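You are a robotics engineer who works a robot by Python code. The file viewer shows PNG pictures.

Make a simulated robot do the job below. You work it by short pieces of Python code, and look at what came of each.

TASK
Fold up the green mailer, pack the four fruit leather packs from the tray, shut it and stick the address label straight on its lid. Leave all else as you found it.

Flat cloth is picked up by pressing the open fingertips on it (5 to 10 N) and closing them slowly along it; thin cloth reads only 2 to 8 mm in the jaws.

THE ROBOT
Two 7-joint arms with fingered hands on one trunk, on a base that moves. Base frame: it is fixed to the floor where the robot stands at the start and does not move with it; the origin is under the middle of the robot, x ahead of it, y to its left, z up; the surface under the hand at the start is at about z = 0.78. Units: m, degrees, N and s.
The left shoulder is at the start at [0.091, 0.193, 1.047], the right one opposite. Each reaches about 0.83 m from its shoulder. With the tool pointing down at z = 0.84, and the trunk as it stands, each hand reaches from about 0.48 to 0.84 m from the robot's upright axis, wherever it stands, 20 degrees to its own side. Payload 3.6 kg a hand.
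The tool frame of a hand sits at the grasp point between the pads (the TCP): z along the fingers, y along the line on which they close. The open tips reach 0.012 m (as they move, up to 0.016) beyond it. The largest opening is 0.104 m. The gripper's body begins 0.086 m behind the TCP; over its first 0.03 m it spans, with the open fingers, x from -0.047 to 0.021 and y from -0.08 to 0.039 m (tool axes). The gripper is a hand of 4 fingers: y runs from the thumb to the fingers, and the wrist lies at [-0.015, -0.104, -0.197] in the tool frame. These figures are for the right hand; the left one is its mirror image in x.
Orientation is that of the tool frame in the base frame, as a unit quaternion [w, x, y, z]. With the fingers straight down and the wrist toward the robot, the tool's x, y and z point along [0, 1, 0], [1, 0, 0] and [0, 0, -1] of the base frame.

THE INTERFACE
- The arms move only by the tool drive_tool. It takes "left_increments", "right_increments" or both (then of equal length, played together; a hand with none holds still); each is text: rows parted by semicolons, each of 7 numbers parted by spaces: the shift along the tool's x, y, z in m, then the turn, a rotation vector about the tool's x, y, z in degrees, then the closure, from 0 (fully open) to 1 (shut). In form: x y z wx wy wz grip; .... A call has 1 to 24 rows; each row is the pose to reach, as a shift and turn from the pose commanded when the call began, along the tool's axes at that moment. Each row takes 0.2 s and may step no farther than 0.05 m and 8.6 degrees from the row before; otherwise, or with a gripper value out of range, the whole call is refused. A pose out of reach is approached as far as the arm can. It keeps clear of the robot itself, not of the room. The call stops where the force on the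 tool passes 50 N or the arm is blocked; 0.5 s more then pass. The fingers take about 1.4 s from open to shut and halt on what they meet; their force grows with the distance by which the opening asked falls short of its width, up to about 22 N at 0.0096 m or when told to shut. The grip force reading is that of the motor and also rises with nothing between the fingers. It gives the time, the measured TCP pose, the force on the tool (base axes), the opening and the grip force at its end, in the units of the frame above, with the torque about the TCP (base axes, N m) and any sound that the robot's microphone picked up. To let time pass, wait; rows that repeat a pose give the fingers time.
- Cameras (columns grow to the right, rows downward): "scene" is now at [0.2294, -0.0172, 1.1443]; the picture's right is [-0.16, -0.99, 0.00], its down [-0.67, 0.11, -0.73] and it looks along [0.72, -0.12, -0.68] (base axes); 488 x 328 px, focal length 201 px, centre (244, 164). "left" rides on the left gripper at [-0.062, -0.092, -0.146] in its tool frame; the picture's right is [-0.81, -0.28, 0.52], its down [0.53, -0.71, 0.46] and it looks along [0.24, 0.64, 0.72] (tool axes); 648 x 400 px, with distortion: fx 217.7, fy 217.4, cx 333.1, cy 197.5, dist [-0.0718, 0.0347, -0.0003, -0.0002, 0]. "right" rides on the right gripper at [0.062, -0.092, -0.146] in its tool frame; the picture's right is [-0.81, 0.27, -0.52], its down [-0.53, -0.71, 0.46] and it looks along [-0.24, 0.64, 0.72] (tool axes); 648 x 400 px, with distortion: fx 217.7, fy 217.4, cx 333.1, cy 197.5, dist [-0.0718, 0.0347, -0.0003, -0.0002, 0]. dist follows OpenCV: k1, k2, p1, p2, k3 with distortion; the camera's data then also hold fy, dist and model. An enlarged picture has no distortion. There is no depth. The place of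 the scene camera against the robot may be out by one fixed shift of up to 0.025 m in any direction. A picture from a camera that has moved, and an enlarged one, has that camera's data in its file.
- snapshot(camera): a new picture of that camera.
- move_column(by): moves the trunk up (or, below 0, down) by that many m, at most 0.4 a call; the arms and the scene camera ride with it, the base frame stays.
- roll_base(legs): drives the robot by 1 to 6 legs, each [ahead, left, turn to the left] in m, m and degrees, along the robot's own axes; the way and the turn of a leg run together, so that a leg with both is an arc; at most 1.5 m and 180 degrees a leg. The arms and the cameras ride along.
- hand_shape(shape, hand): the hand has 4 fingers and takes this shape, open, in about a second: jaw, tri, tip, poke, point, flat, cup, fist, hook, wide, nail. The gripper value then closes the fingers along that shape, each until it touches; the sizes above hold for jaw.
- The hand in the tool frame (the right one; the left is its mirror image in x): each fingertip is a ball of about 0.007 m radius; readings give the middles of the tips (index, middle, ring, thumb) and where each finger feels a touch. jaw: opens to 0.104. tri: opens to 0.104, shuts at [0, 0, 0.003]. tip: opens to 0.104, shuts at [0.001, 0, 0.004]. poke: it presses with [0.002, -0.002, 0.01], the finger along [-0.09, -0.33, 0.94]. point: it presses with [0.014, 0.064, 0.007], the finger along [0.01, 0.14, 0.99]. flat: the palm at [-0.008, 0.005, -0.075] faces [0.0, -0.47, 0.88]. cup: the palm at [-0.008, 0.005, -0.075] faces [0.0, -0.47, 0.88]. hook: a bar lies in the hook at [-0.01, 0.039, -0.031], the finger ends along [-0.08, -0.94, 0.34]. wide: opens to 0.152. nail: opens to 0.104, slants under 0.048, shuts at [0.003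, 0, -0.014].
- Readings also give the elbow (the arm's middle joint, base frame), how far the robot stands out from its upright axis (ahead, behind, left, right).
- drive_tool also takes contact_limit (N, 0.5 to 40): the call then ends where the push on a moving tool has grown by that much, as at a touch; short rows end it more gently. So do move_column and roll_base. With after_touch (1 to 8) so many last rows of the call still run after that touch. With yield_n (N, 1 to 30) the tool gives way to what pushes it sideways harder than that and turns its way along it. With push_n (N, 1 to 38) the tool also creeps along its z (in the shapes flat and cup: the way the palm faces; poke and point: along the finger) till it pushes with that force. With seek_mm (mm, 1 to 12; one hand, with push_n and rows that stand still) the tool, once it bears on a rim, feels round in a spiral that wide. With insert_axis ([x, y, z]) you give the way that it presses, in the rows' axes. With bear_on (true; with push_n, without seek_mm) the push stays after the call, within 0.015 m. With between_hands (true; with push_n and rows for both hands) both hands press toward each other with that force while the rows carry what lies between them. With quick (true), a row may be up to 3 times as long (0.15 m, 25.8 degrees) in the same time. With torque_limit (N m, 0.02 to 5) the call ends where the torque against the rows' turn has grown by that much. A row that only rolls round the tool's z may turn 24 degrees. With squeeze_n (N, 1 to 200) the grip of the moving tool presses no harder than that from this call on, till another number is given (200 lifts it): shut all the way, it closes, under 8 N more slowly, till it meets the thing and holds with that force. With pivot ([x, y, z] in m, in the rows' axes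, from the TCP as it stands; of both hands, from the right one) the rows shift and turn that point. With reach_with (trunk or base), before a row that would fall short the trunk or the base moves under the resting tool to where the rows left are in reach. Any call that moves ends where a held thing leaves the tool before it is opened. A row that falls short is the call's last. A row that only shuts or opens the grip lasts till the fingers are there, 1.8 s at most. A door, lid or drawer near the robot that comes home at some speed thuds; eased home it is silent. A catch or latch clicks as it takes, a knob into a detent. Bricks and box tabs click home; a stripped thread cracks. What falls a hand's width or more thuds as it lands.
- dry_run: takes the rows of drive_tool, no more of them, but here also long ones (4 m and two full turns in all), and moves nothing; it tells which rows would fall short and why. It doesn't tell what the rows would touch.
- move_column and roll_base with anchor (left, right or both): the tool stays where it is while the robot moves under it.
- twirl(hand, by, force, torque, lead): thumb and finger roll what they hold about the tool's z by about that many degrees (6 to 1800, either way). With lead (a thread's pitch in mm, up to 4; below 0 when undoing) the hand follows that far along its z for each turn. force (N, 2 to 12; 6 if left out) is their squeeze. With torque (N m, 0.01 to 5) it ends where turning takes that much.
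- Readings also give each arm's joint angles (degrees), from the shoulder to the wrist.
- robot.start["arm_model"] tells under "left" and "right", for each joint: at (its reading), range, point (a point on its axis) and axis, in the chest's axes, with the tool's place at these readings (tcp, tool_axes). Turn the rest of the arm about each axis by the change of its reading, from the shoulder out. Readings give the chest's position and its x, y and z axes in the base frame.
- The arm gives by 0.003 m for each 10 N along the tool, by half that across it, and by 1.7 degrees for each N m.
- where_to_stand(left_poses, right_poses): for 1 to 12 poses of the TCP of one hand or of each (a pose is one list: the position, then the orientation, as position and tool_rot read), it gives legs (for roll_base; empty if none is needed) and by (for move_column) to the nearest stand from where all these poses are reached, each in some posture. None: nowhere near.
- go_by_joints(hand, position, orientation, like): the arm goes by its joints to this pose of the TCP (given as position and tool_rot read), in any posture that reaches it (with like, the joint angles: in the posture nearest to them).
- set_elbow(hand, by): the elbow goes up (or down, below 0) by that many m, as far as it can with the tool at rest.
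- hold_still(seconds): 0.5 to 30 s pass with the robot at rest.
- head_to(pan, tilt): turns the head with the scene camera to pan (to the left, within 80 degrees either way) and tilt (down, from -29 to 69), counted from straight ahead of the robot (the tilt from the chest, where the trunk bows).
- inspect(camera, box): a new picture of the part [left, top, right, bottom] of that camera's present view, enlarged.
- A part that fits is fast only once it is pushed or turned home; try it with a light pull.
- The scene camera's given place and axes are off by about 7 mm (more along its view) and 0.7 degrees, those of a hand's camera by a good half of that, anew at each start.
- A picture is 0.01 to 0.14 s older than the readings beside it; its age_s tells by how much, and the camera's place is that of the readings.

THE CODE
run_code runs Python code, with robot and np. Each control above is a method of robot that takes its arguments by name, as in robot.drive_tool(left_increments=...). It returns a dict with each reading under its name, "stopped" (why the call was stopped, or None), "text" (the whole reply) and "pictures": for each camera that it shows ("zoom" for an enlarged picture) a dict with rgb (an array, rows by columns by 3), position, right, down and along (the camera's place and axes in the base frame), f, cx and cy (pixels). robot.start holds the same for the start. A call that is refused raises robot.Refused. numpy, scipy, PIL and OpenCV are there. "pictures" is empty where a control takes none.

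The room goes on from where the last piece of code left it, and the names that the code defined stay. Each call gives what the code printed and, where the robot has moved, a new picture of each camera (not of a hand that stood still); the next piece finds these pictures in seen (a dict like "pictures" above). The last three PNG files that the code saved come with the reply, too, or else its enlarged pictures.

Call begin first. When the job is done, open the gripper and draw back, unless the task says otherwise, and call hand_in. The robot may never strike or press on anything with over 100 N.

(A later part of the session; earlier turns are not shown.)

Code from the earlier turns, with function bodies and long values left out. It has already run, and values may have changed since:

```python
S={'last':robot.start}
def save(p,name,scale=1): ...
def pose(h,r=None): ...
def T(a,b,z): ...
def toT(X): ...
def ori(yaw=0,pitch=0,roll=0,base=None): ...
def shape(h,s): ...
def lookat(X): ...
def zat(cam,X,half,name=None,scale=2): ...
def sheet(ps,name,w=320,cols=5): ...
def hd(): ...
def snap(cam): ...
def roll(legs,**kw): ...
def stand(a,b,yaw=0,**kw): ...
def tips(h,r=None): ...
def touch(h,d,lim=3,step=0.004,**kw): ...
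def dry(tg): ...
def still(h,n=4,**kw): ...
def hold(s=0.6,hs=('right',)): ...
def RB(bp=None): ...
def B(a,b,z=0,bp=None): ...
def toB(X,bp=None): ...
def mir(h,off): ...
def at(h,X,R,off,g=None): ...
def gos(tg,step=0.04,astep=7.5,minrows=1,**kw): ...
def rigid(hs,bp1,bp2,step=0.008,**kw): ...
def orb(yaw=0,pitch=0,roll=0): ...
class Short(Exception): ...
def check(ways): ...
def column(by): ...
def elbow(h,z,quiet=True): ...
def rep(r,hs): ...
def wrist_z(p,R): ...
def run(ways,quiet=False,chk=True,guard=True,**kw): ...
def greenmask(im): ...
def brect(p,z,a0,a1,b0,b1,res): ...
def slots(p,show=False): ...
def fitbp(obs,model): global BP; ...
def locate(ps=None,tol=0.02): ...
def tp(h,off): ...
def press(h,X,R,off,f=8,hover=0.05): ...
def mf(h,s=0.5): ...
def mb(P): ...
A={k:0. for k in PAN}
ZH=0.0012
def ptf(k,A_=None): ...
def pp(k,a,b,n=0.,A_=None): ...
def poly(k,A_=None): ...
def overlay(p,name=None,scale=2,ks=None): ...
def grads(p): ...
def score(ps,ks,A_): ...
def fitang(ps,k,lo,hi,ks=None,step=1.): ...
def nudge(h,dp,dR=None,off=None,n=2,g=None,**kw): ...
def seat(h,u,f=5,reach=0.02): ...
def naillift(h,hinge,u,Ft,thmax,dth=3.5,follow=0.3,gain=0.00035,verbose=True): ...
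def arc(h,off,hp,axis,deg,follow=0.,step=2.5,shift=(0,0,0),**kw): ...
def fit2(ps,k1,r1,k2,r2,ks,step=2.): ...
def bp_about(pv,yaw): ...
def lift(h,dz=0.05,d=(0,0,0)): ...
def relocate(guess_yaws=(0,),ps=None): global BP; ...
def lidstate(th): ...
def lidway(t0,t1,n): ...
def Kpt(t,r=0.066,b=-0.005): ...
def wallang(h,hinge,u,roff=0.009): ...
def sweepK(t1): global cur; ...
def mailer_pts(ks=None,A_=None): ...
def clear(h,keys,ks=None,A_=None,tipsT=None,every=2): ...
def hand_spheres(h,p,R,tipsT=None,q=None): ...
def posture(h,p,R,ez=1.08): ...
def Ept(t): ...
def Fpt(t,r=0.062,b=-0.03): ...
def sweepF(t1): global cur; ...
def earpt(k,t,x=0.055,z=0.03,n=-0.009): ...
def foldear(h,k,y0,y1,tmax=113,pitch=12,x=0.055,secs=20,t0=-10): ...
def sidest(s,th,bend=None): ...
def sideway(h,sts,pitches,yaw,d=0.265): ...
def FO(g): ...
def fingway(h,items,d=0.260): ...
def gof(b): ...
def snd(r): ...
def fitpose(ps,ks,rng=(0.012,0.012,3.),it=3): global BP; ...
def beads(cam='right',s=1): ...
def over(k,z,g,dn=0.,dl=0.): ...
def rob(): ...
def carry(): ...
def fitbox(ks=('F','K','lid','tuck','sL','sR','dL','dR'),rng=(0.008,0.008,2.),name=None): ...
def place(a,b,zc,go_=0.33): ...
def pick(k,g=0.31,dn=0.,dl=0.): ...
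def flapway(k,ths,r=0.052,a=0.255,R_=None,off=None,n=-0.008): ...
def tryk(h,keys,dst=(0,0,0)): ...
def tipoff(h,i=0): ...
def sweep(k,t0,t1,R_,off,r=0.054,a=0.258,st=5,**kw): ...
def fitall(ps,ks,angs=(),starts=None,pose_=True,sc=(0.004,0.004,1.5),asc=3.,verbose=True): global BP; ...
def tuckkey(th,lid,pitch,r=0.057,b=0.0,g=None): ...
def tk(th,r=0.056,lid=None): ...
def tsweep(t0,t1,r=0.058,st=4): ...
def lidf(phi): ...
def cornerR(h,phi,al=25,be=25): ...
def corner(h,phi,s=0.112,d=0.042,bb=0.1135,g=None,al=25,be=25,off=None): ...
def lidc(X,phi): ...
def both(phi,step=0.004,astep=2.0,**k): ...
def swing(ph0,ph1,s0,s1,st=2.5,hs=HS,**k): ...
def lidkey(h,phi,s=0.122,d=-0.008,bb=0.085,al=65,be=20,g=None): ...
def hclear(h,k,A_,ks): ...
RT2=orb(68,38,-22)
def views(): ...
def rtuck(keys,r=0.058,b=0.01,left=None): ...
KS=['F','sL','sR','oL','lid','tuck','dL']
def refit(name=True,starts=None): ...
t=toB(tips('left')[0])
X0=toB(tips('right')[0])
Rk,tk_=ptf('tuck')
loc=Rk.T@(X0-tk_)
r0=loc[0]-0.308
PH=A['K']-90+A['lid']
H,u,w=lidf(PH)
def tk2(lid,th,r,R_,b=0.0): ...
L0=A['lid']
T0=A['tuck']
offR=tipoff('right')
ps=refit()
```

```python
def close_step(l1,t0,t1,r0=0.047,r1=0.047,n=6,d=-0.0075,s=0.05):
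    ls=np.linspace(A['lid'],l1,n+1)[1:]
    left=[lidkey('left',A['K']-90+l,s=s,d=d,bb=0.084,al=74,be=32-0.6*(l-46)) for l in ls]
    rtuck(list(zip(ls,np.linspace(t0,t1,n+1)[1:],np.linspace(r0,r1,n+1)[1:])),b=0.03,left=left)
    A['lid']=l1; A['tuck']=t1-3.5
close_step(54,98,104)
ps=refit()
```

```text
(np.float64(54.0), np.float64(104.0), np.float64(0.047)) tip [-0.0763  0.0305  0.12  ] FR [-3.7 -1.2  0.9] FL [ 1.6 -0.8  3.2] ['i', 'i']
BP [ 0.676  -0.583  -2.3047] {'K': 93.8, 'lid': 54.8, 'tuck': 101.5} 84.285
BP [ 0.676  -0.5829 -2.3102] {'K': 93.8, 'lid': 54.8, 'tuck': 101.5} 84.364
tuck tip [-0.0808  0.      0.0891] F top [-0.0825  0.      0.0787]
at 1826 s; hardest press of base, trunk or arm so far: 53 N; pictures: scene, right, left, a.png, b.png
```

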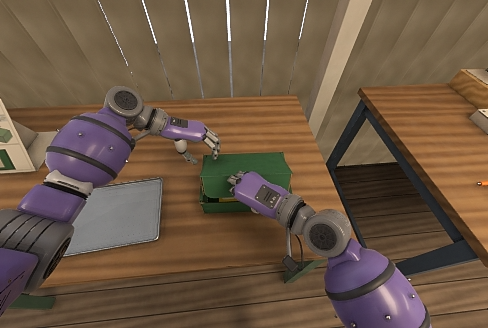

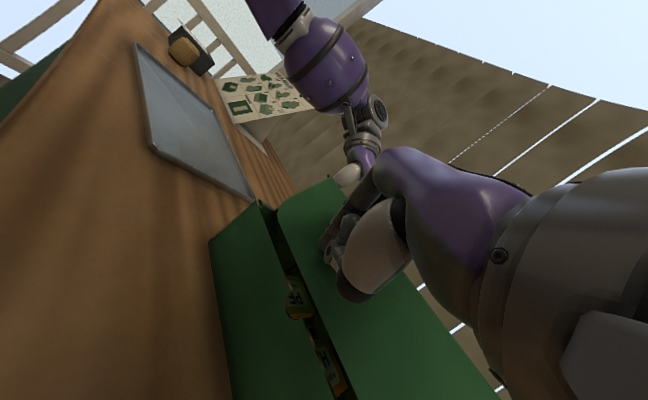

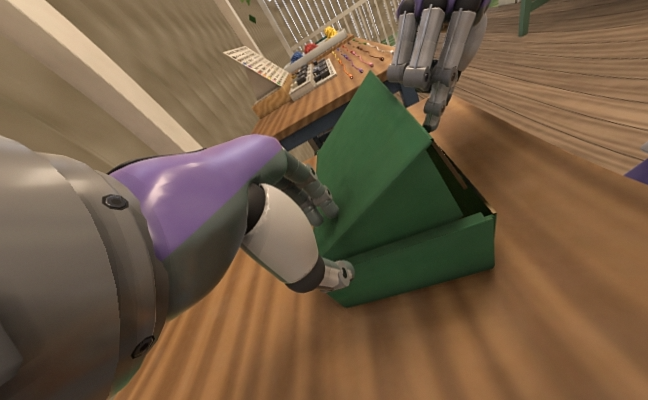

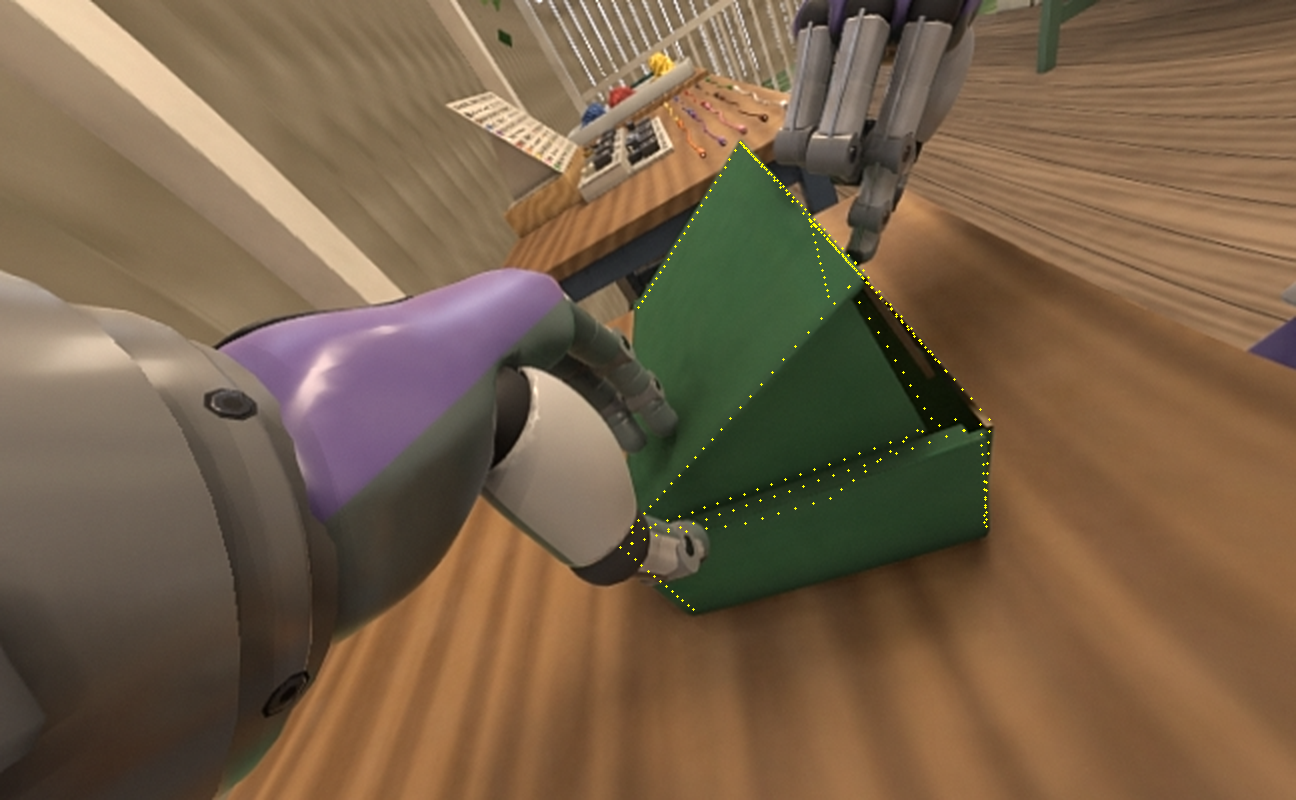

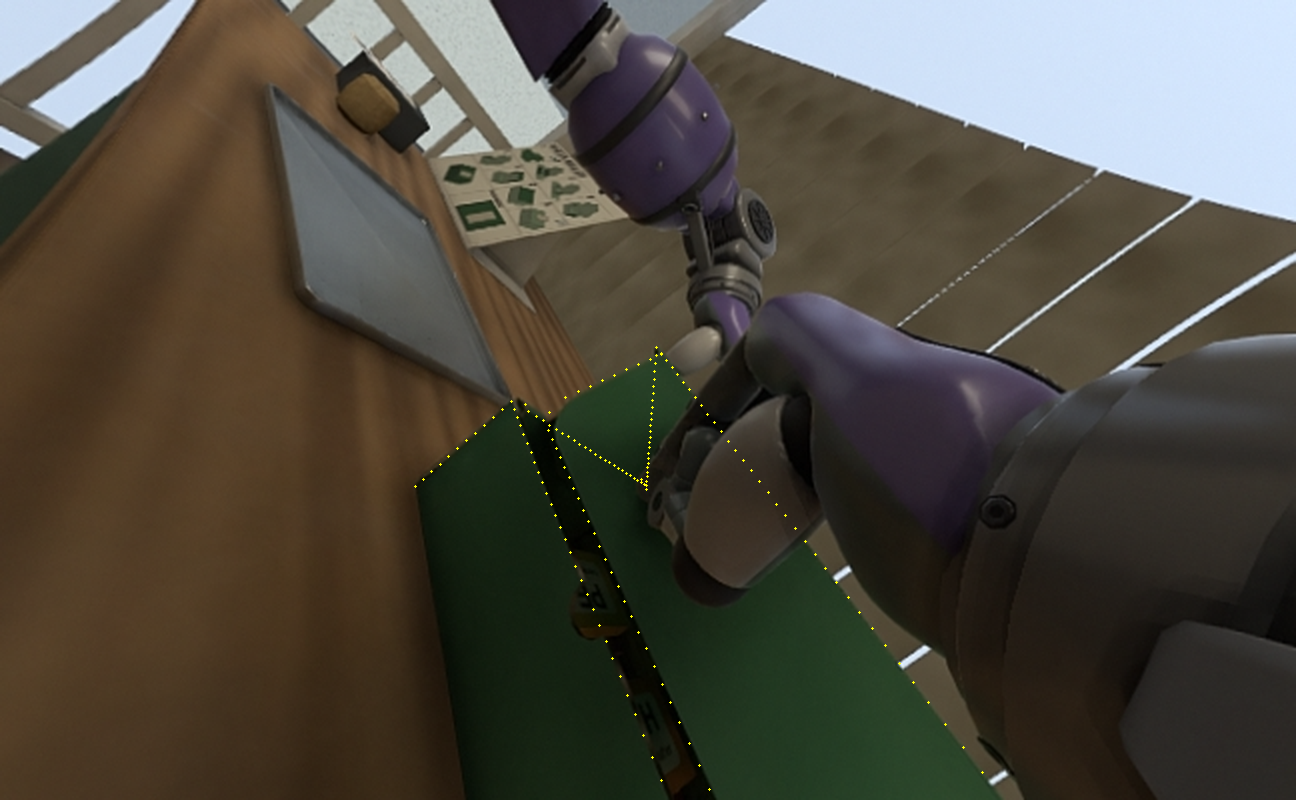

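```python
close_step(56.5,104.5,107.5,n=3)
close_step(63.5,107.5,106.5,n=6,d=-0.007)
ps=refit()
```

```text
(np.float64(56.5), np.float64(107.5), np.float64(0.047)) tip [-0.0777  0.0275  0.1085] FR [-2.6  1.2  0.7] FL [0.8 1.4 2.9] ['i', 'i']
(np.float64(63.5), np.float64(106.5), np.float64(0.047)) tip [-0.081   0.0283  0.0889] FR [-2.3  0.  -0.4] FL [1.3 1.8 5.3] ['i', 'i']
BP [ 0.6761 -0.5822 -2.0789] {'K': 93.4, 'lid': 65.8, 'tuck': 102.7} 81.938
BP [ 0.6765 -0.5825 -1.9782] {'K': 93.4, 'lid': 65.9, 'tuck': 103.1} 82.182
tuck tip [-0.0775  0.      0.0598] F top [-0.0825  0.      0.0787]
at 1829 s; hardest press of base, trunk or arm so far: 53 N; pictures: scene, right, left, a.png, b.png
```

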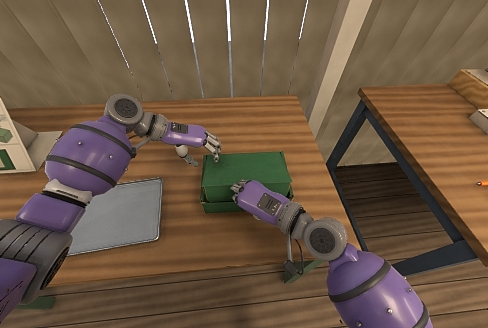

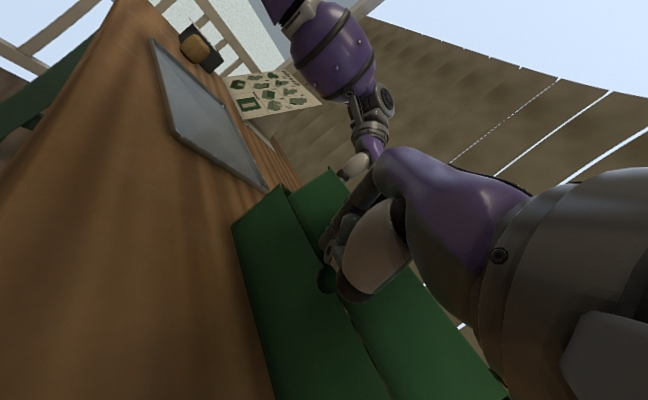

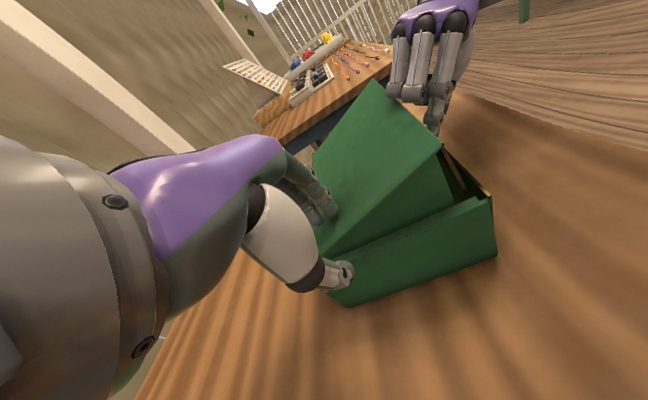

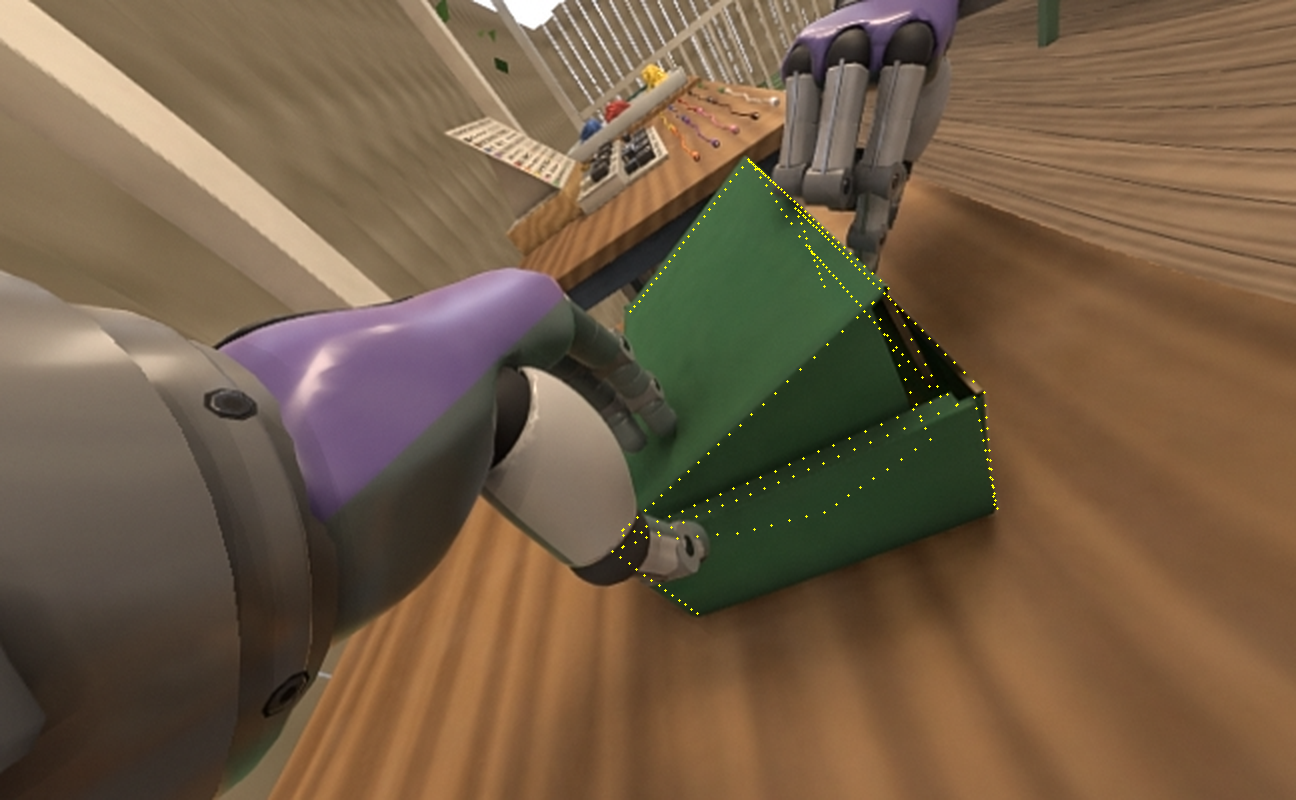

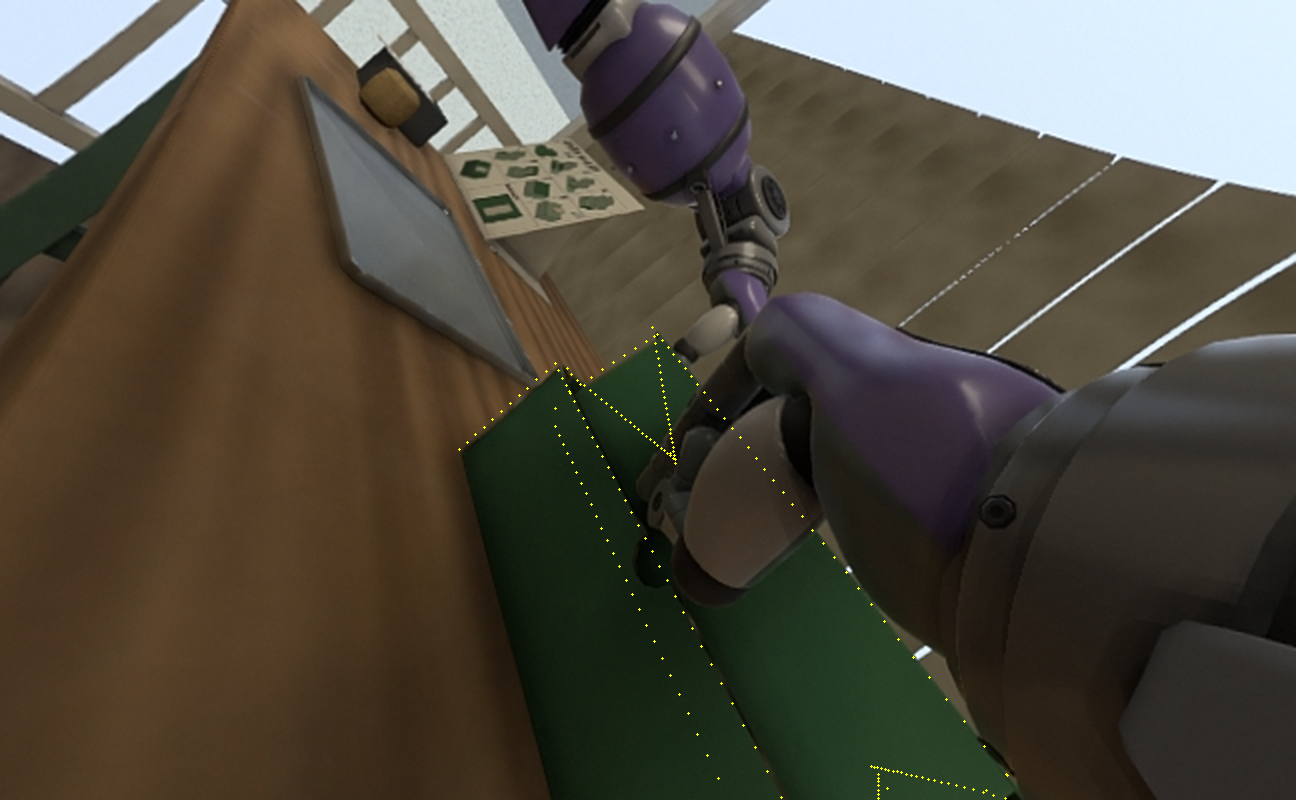

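```python
nudge('right',RB()@np.array([-0.018,0,0.006]),n=3)
RP=orb(55,22)
PH=A['K']-90+A['lid']; H,u,w=lidf(PH)
def rlid(phi,s=0.125,d=-0.0095,b=-0.01):
    H,u,w=lidf(phi); return at('right',B(*(H+s*u+d*w+[0,b,0])),RP,offR)
gos({'right':[at('right',B(-0.1,0.0,0.16),RT2,offR),rlid(PH,d=-0.035),rlid(PH,d=-0.013)]},step=0.02,guard=False)
print(mf('left'),mf('right'),toT(S['last']['right_elbow']))
for ph in (78,85):
    r=gos({'right':[rlid(ph)]},step=0.004,guard=False,contact_limit=10,quiet=True); snd(r); print(ph,r['stopped'],np.round(toB(tips('right')[0]),4),mf('right'),mf('left'))
    if r['stopped']: break
A['lid']=82; A['tuck']=94
ps=views(); save(ps[0]['rgb'],'a.png') if 0 else None
p=zat('scene',B(0,0,0.07),70,'a.png',2)
```

```text
[1833.0] R T=[ 0.6391 -0.5924  0.9176] F=[-0.1 -0.1 -0.2] gap=0.0 J=[26, 17, -16, 116, 51, -66, -33] ez=0.96
[1.3479 1.2106 5.06  ] [-0.2471 -0.0118  0.19  ] [ 0.2905 -0.8205  0.956 ]
78 None [-0.0419 -0.008   0.1137] [0.1053 0.0318 2.82  ] [ 0.0269  0.6035 -0.06  ]
85 None [-0.0493 -0.0106  0.1007] [ 0.9571 -0.1606  1.81  ] [-0.1134 -0.4206  0.31  ]
at 1839 s; hardest press of base, trunk or arm so far: 53 N; pictures: scene, right, a.png
```

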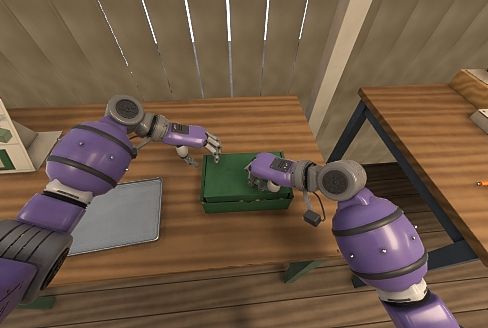

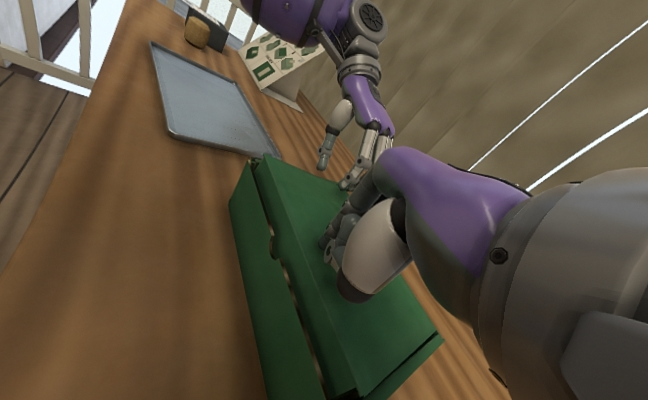

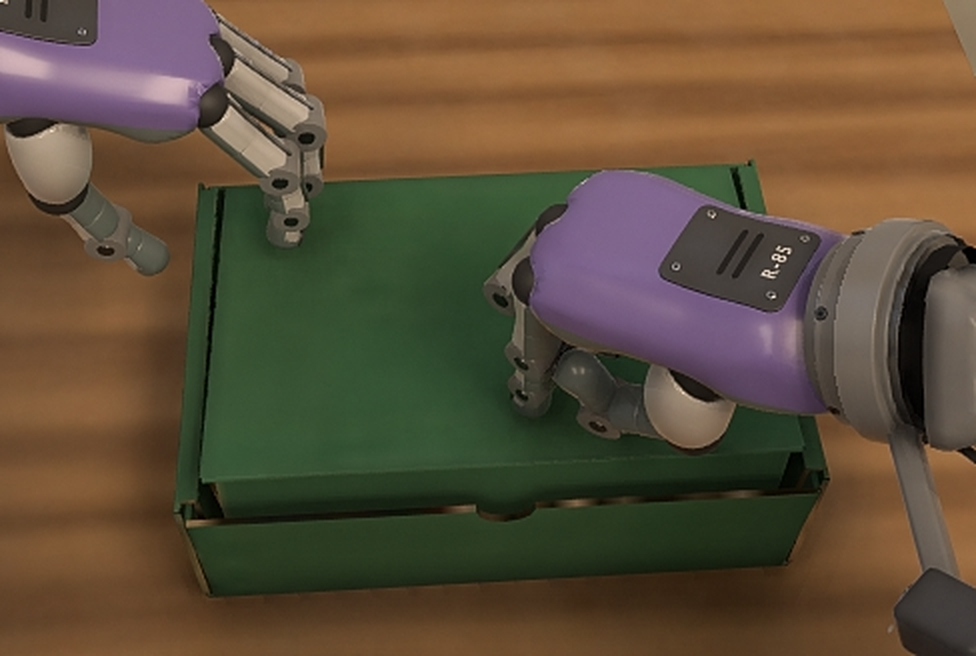

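```python
lift('left',0.03,(0,0.03,0))
for i in range(6):
    r=touch('right',[0,0,-0.004],lim=8,step=0.001,guard=False,quiet=True); snd(r); f=mf('right'); print(np.round(toB(tips('right')[0]),4),f,r['stopped'] and r['stopped'][:40])
    if r['stopped'] or f[2]>8: break
p=zat('scene',B(0,0,0.07),70,'a.png',2)
q=zat('left',B(-0.03,0.05,0.07),110,'b.png',2)
```

```text
[-0.0491 -0.0128  0.0956] [-0.2291 -0.5913  1.7   ] None
[-0.0508 -0.0119  0.0908] [0.3646 0.2457 0.74  ] None
[-0.0458 -0.0084  0.0887] [-0.3605 -0.4325  1.35  ] None
[-0.0511 -0.0106  0.084 ] [0.971  0.8672 1.5   ] None
[-0.0498 -0.0127  0.0808] [-0.3018  0.0657  5.95  ] None
[-0.0494 -0.0132  0.0802] [-2.9025 -1.9091 12.22  ] None
at 1850 s; hardest press of base, trunk or arm so far: 53 N; pictures: scene, right, left, a.png, b.png
```

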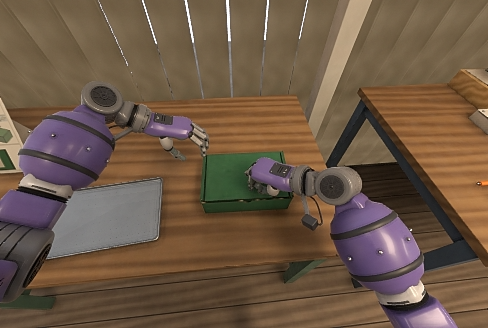

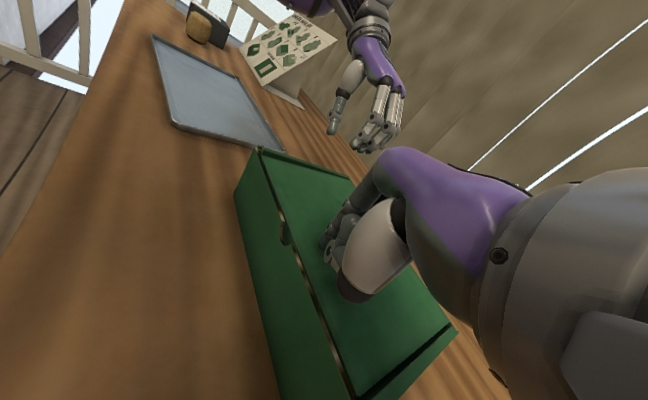

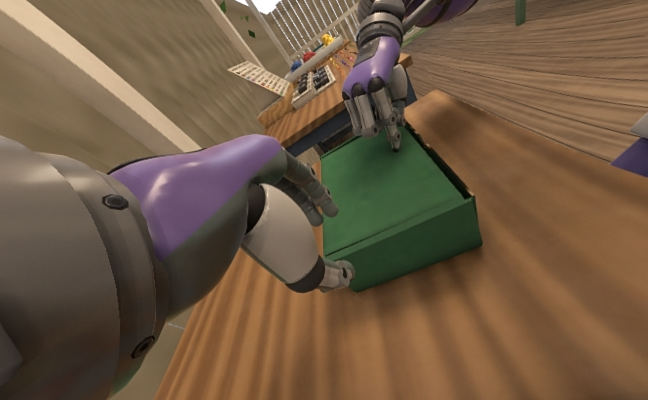

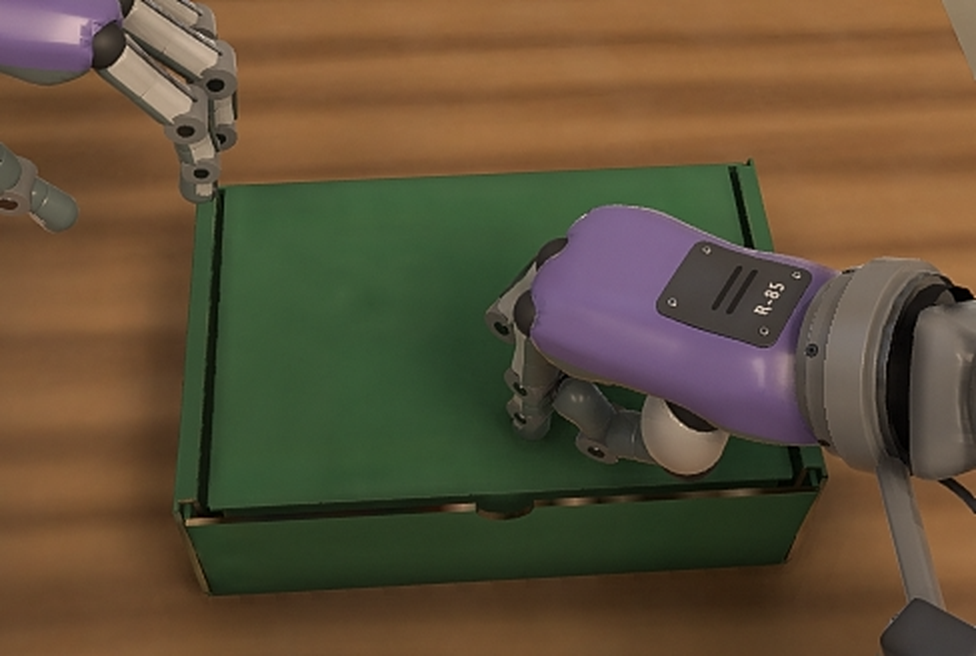

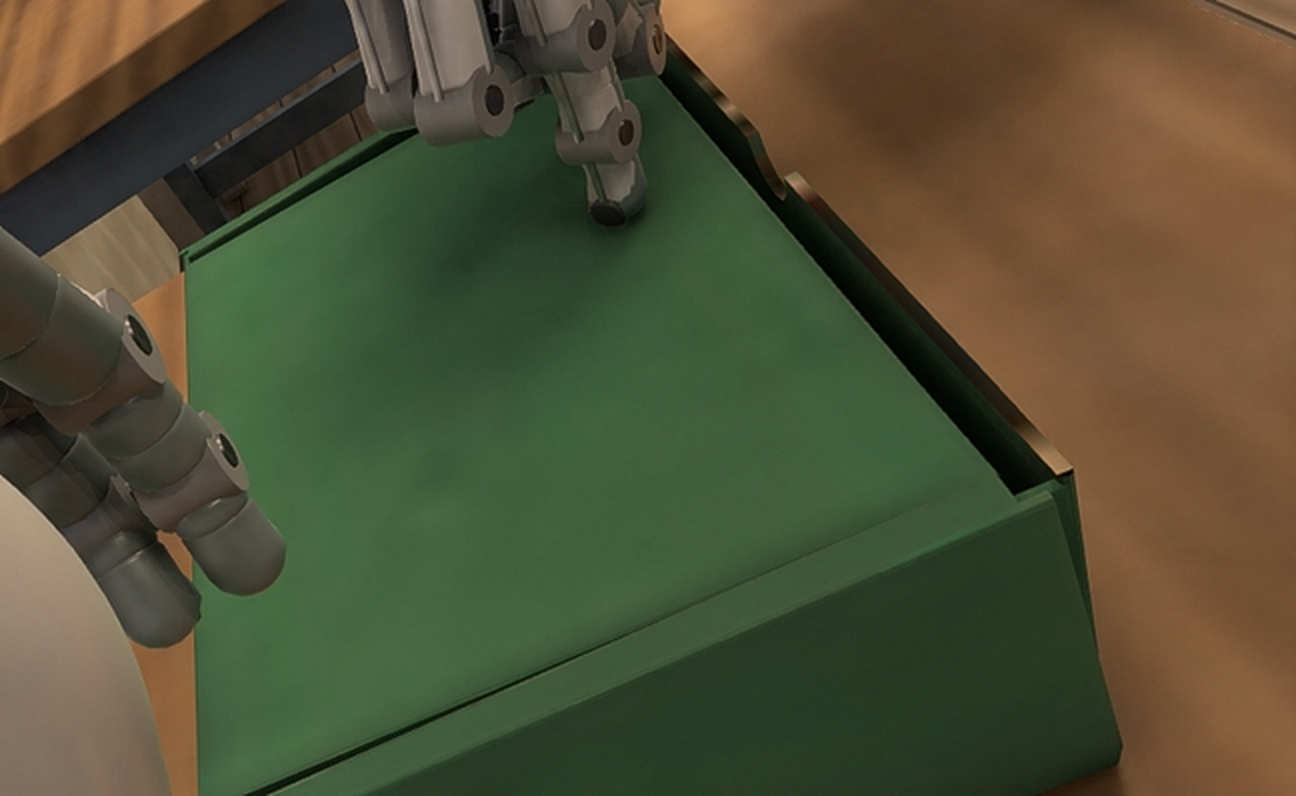

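```python
nudge('right',[0,0,0.001]); print(mf('right'))
r=hold(25,['right']); snd(r)
q0=zat('left',B(-0.06,0.09,0.07),60,None,2)
for i in range(3):
    r=nudge('right',[0,0,0.003],n=3); snd(r); print(np.round(toB(tips('right')[0]),4),mf('right'))
lift('right',0.05)
q1=zat('left',B(-0.06,0.09,0.07),60,None,2)
r=hold(20,['right']); snd(r)
q2=zat('left',B(-0.06,0.09,0.07),60,None,2)
sheet([q0,q1,q2],'a.png',w=520,cols=3)
p=zat('scene',B(0,0,0.07),70,'b.png',2)
```

```text
[-3.7308 -1.3442 10.05  ]
[1876.6] R T=[ 0.6292 -0.5941  0.8629] Fm=[-1.5 -0.9  9.2] gap=0.0 J=[21, 17, -17, 110, 54, -57, -41] ez=0.95 touch=i
[-0.0464 -0.0096  0.0806] [0.1412 0.3977 2.83  ]
[-0.0468 -0.0105  0.082 ] [-0.0787  0.1225  0.55  ]
[-0.0496 -0.0104  0.0847] [0.0047 0.0536 0.07  ]
[1901.9] R T=[ 0.6261 -0.5942  0.9184] Fm=[-0.  -0.   0.1] gap=0.0 J=[24, 18, -16, 119, 51, -66, -32] ez=0.96
at 1902 s; hardest press of base, trunk or arm so far: 53 N; pictures: scene, right, a.png, b.png
```

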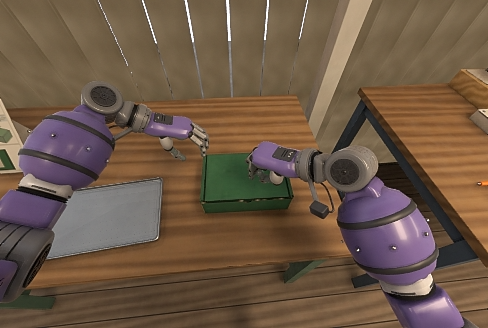

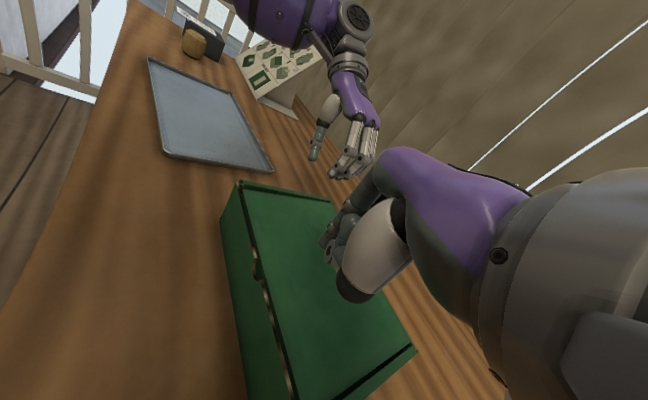

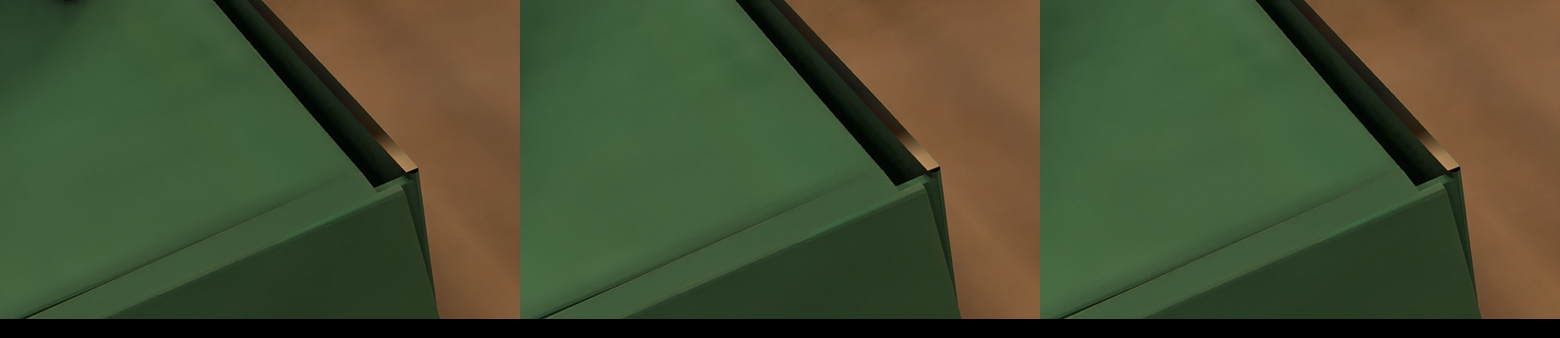

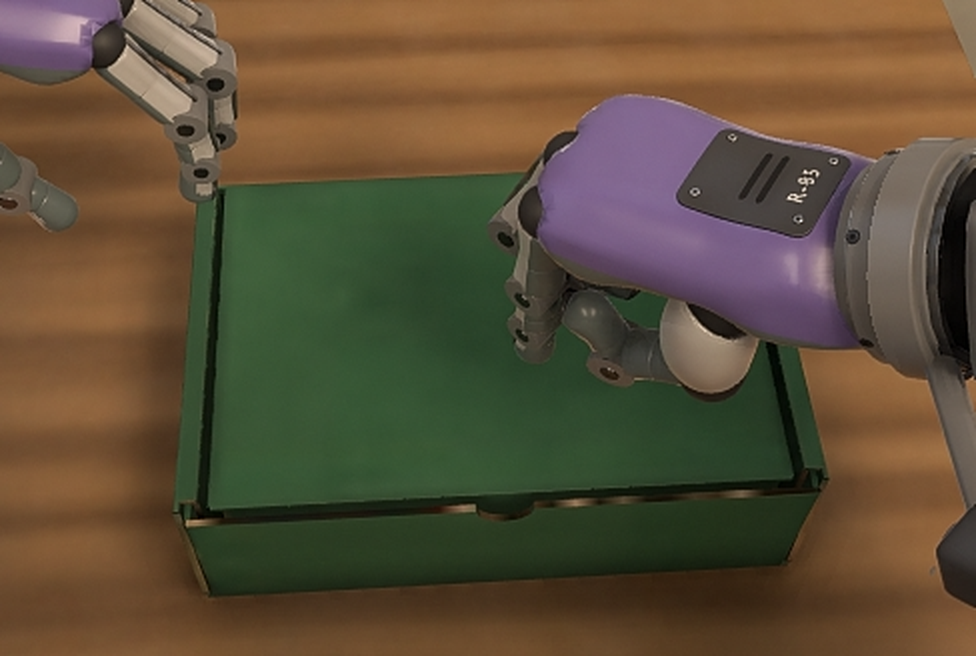

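```python
lift('right',0.06); lift('left',0.08)
gos({'left':[(T(0.66,-0.36,1.02),ori(-50,15),0.5)],'right':[(T(0.64,-0.76,1.02),ori(50,15),None)]})
shape('right','jaw')
lookat(B(0,0,0.05))
A.update(K=92,lid=91,tuck=86)
p=zat('scene',B(0,0,0.05),70,None,2)
fitall([p],['F','sL','sR','lid'],angs=('K','lid','F'),starts=[(0,0,0),(0,0,-1),(0.003,0,0)])
overlay(p,'a.png',3,ks=['F','sL','sR','lid'])
stand(0.08,-0.1,0)
lookat(T(0.58,0.37,0.83))
p=zat('scene',T(0.58,0.37,0.83),45,'b.png',3); pS=p
print({k:v for k,v in S['last'].items() if 'stand' in k})
```

```text
[1907.6] L T=[ 0.6591 -0.3613  1.0196] F=[0.4 0.5 0.1] gap=0.0506 J=[27, 47, 3, 124, 73, -72, -17] ez=1.05
[1907.6] R T=[ 0.64   -0.7579  1.0189] F=[0.3 0.2 0.4] gap=0.0 J=[49, 67, -32, 118, 89, -50, -22] ez=1.14
right jaw [[0.0052, 0.0582, 0.0029], [-0.0115, 0.0523, 0.0033], [-0.0266, 0.0516, 0.0014], [-0.0008, -0.0569, 0.0014]] 0.0952
BP [ 0.6763 -0.582  -2.0513] {'K': 92.7, 'lid': 90.6, 'F': 88.5} 24.362
base T [ 0.0765 -0.0926] 0.20000000000000107 None
{'stands out': [0.519, 0.26, 0.497, 0.549]}
at 1916 s; hardest press of base, trunk or arm so far: 53 N; pictures: scene, right, left, a.png, b.png
```

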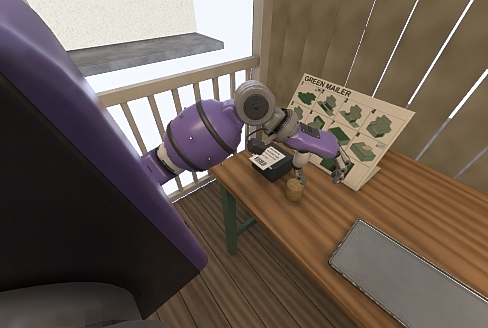

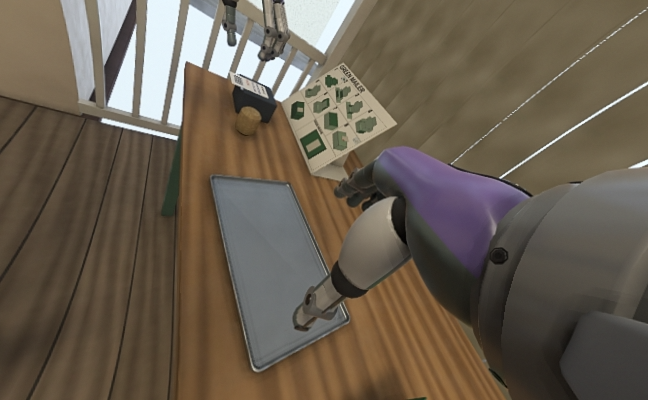

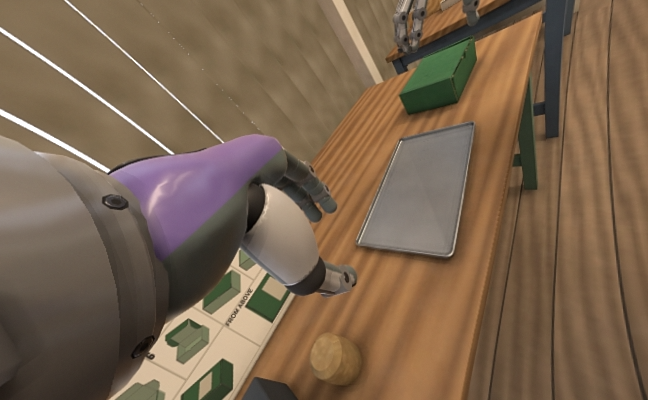

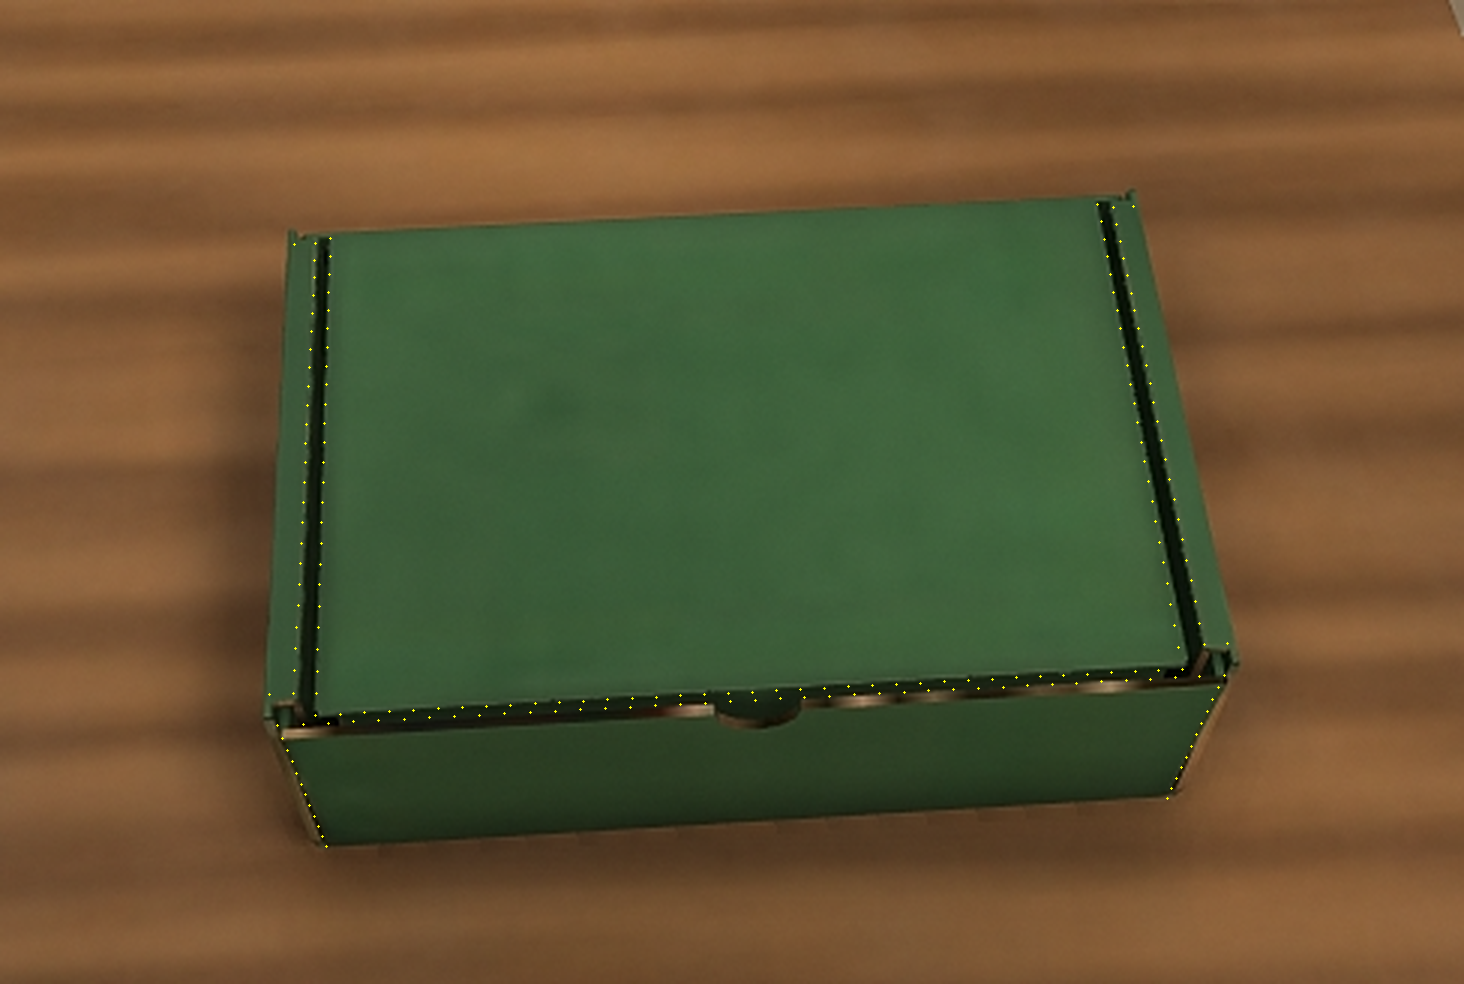

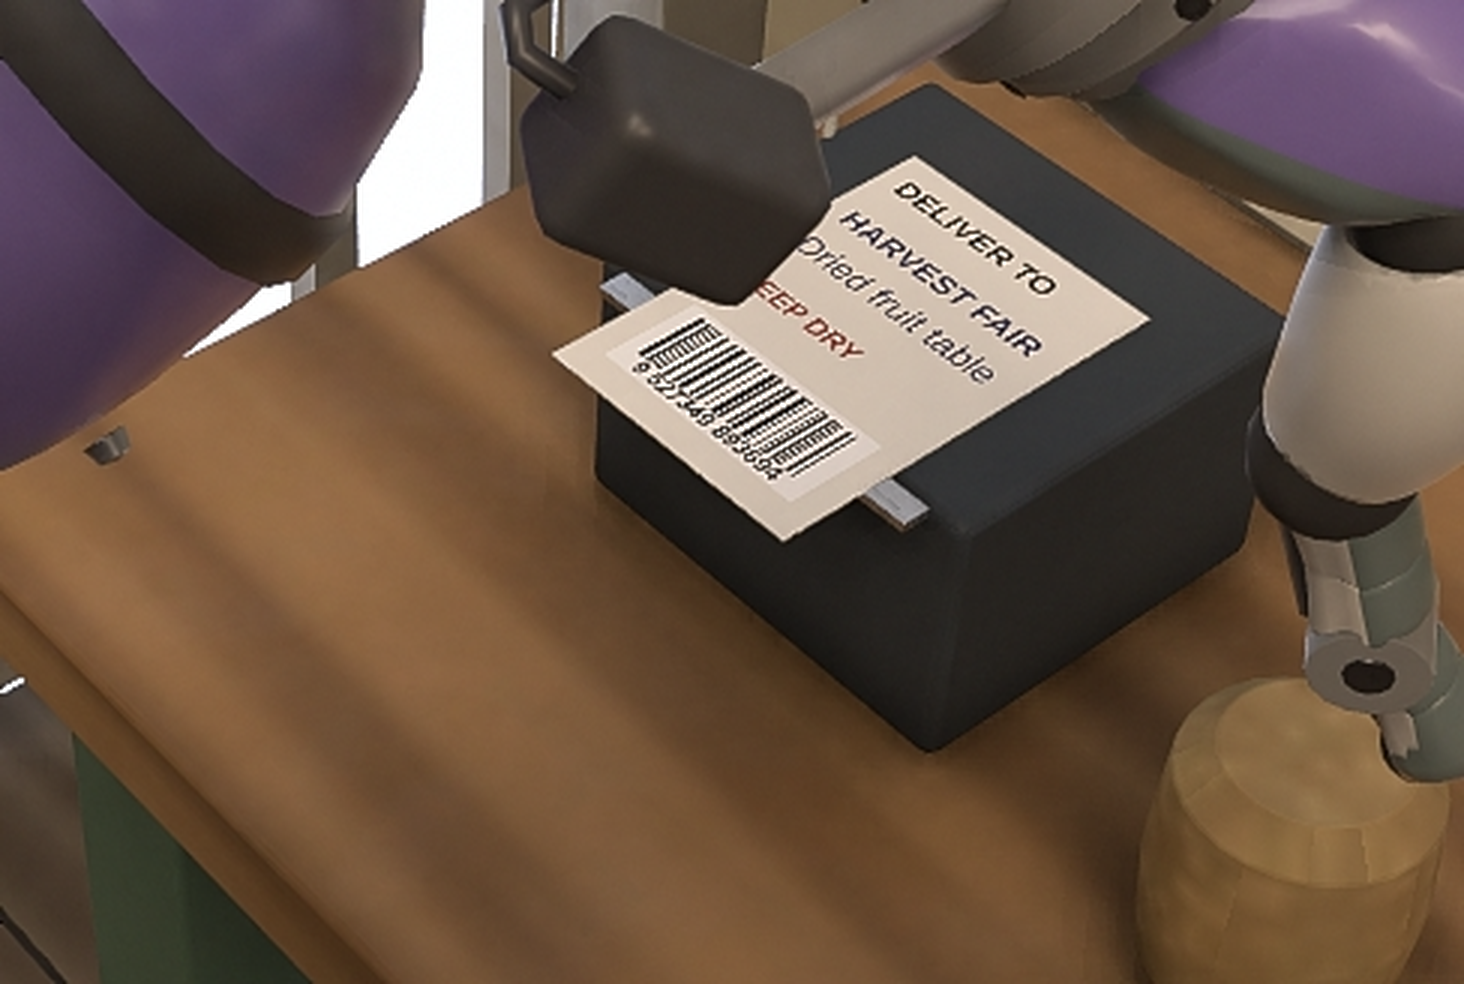

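```python
gos({'left':[(T(0.48,0.1,1.04),ori(-10,25),0.5)]})
column(-0.1)
lookat(T(0.58,0.37,0.83))
pS1=zat('scene',T(0.58,0.37,0.83),45,'a.png',3)
pR1=zat('right',T(0.58,0.37,0.83),45,'b.png',2)
p=snap('scene'); save(p['rgb'],'c.png') if 0 else None
print(toT(S['last']['chest position']),toT(pose('left')[0]),toT(pose('right')[0]),S['last']['stands out'])
```

```text
Traceback (most recent call last):
  File "code181", line 1, in <module>
    gos({'left':[(T(0.48,0.1,1.04),ori(-10,25),0.5)]})
    ~~~^^^^^^^^^^^^^^^^^^^^^^^^^^^^^^^^^^^^^^^^^^^^^^^
  File "code24", line 15, in gos
    def gos(tg,step=0.04,astep=7.5,minrows=1,**kw): return run(path(tg,step,astep,minrows),**kw)
                                                           ~~~^^^^^^^^^^^^^^^^^^^^^^^^^^^^^^^^^^
  File "code32", line 24, in run
    if t: raise Short(t[:700])
          ^^^^^^^^^^^^^^^^^^^^
Short: left hand would fall short: row 4, 5 (row 4: joint 4 at its end (1 is at the shoulder); short by 0.007 m and 5.0 degrees; the last pose is in reach with the trunk moved by 0.05 m; with reach_with the robot looks for a place from which the rows are in reach)
left fingertips at the last pose, as now bent (base frame): [[0.516, -0.044, 1.051], [0.523, -0.029, 1.051], [0.528, -0.013, 1.055], [0.463, -0.013, 1.025]]
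at 1916 s; hardest press of base, trunk or arm so far: 53 N; pictures: scene
```

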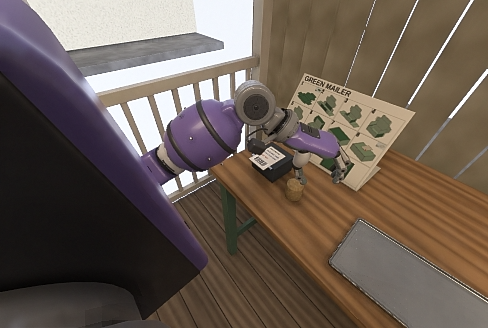

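```python
stand(-0.06,-0.05,0)
gos({'left':[(T(0.42,0.0,1.04),ori(-20,25),0.5)]})
column(-0.08)
lookat(T(0.58,0.37,0.83))
pS1=zat('scene',T(0.58,0.37,0.83),40,'a.png',3)
pR1=zat('right',T(0.58,0.37,0.83),45,'b.png',2)
print(toT(S['last']['chest position']),toT(pose('left')[0]),toT(pose('right')[0]),S['last']['stands out'])
```

```text
base T [-0.0654 -0.0479] 0.0 None
[1920.8] L T=[ 0.4186 -0.0009  1.0395] F=[-0.5 -1.2  0. ] gap=0.0508 J=[47, 30, -38, 133, 12, -78, 35] ez=1.01
trunk [-0.398, 0.138] [-0.0079 -0.0489  1.1739] None
[-0.0078 -0.049   1.1739] [ 0.4203 -0.0006  0.9599] [ 0.3908 -0.2321  0.9383] [0.534, 0.26, 0.353, 0.552]
at 1923 s; hardest press of base, trunk or arm so far: 53 N; pictures: scene, right, left, a.png, b.png
```

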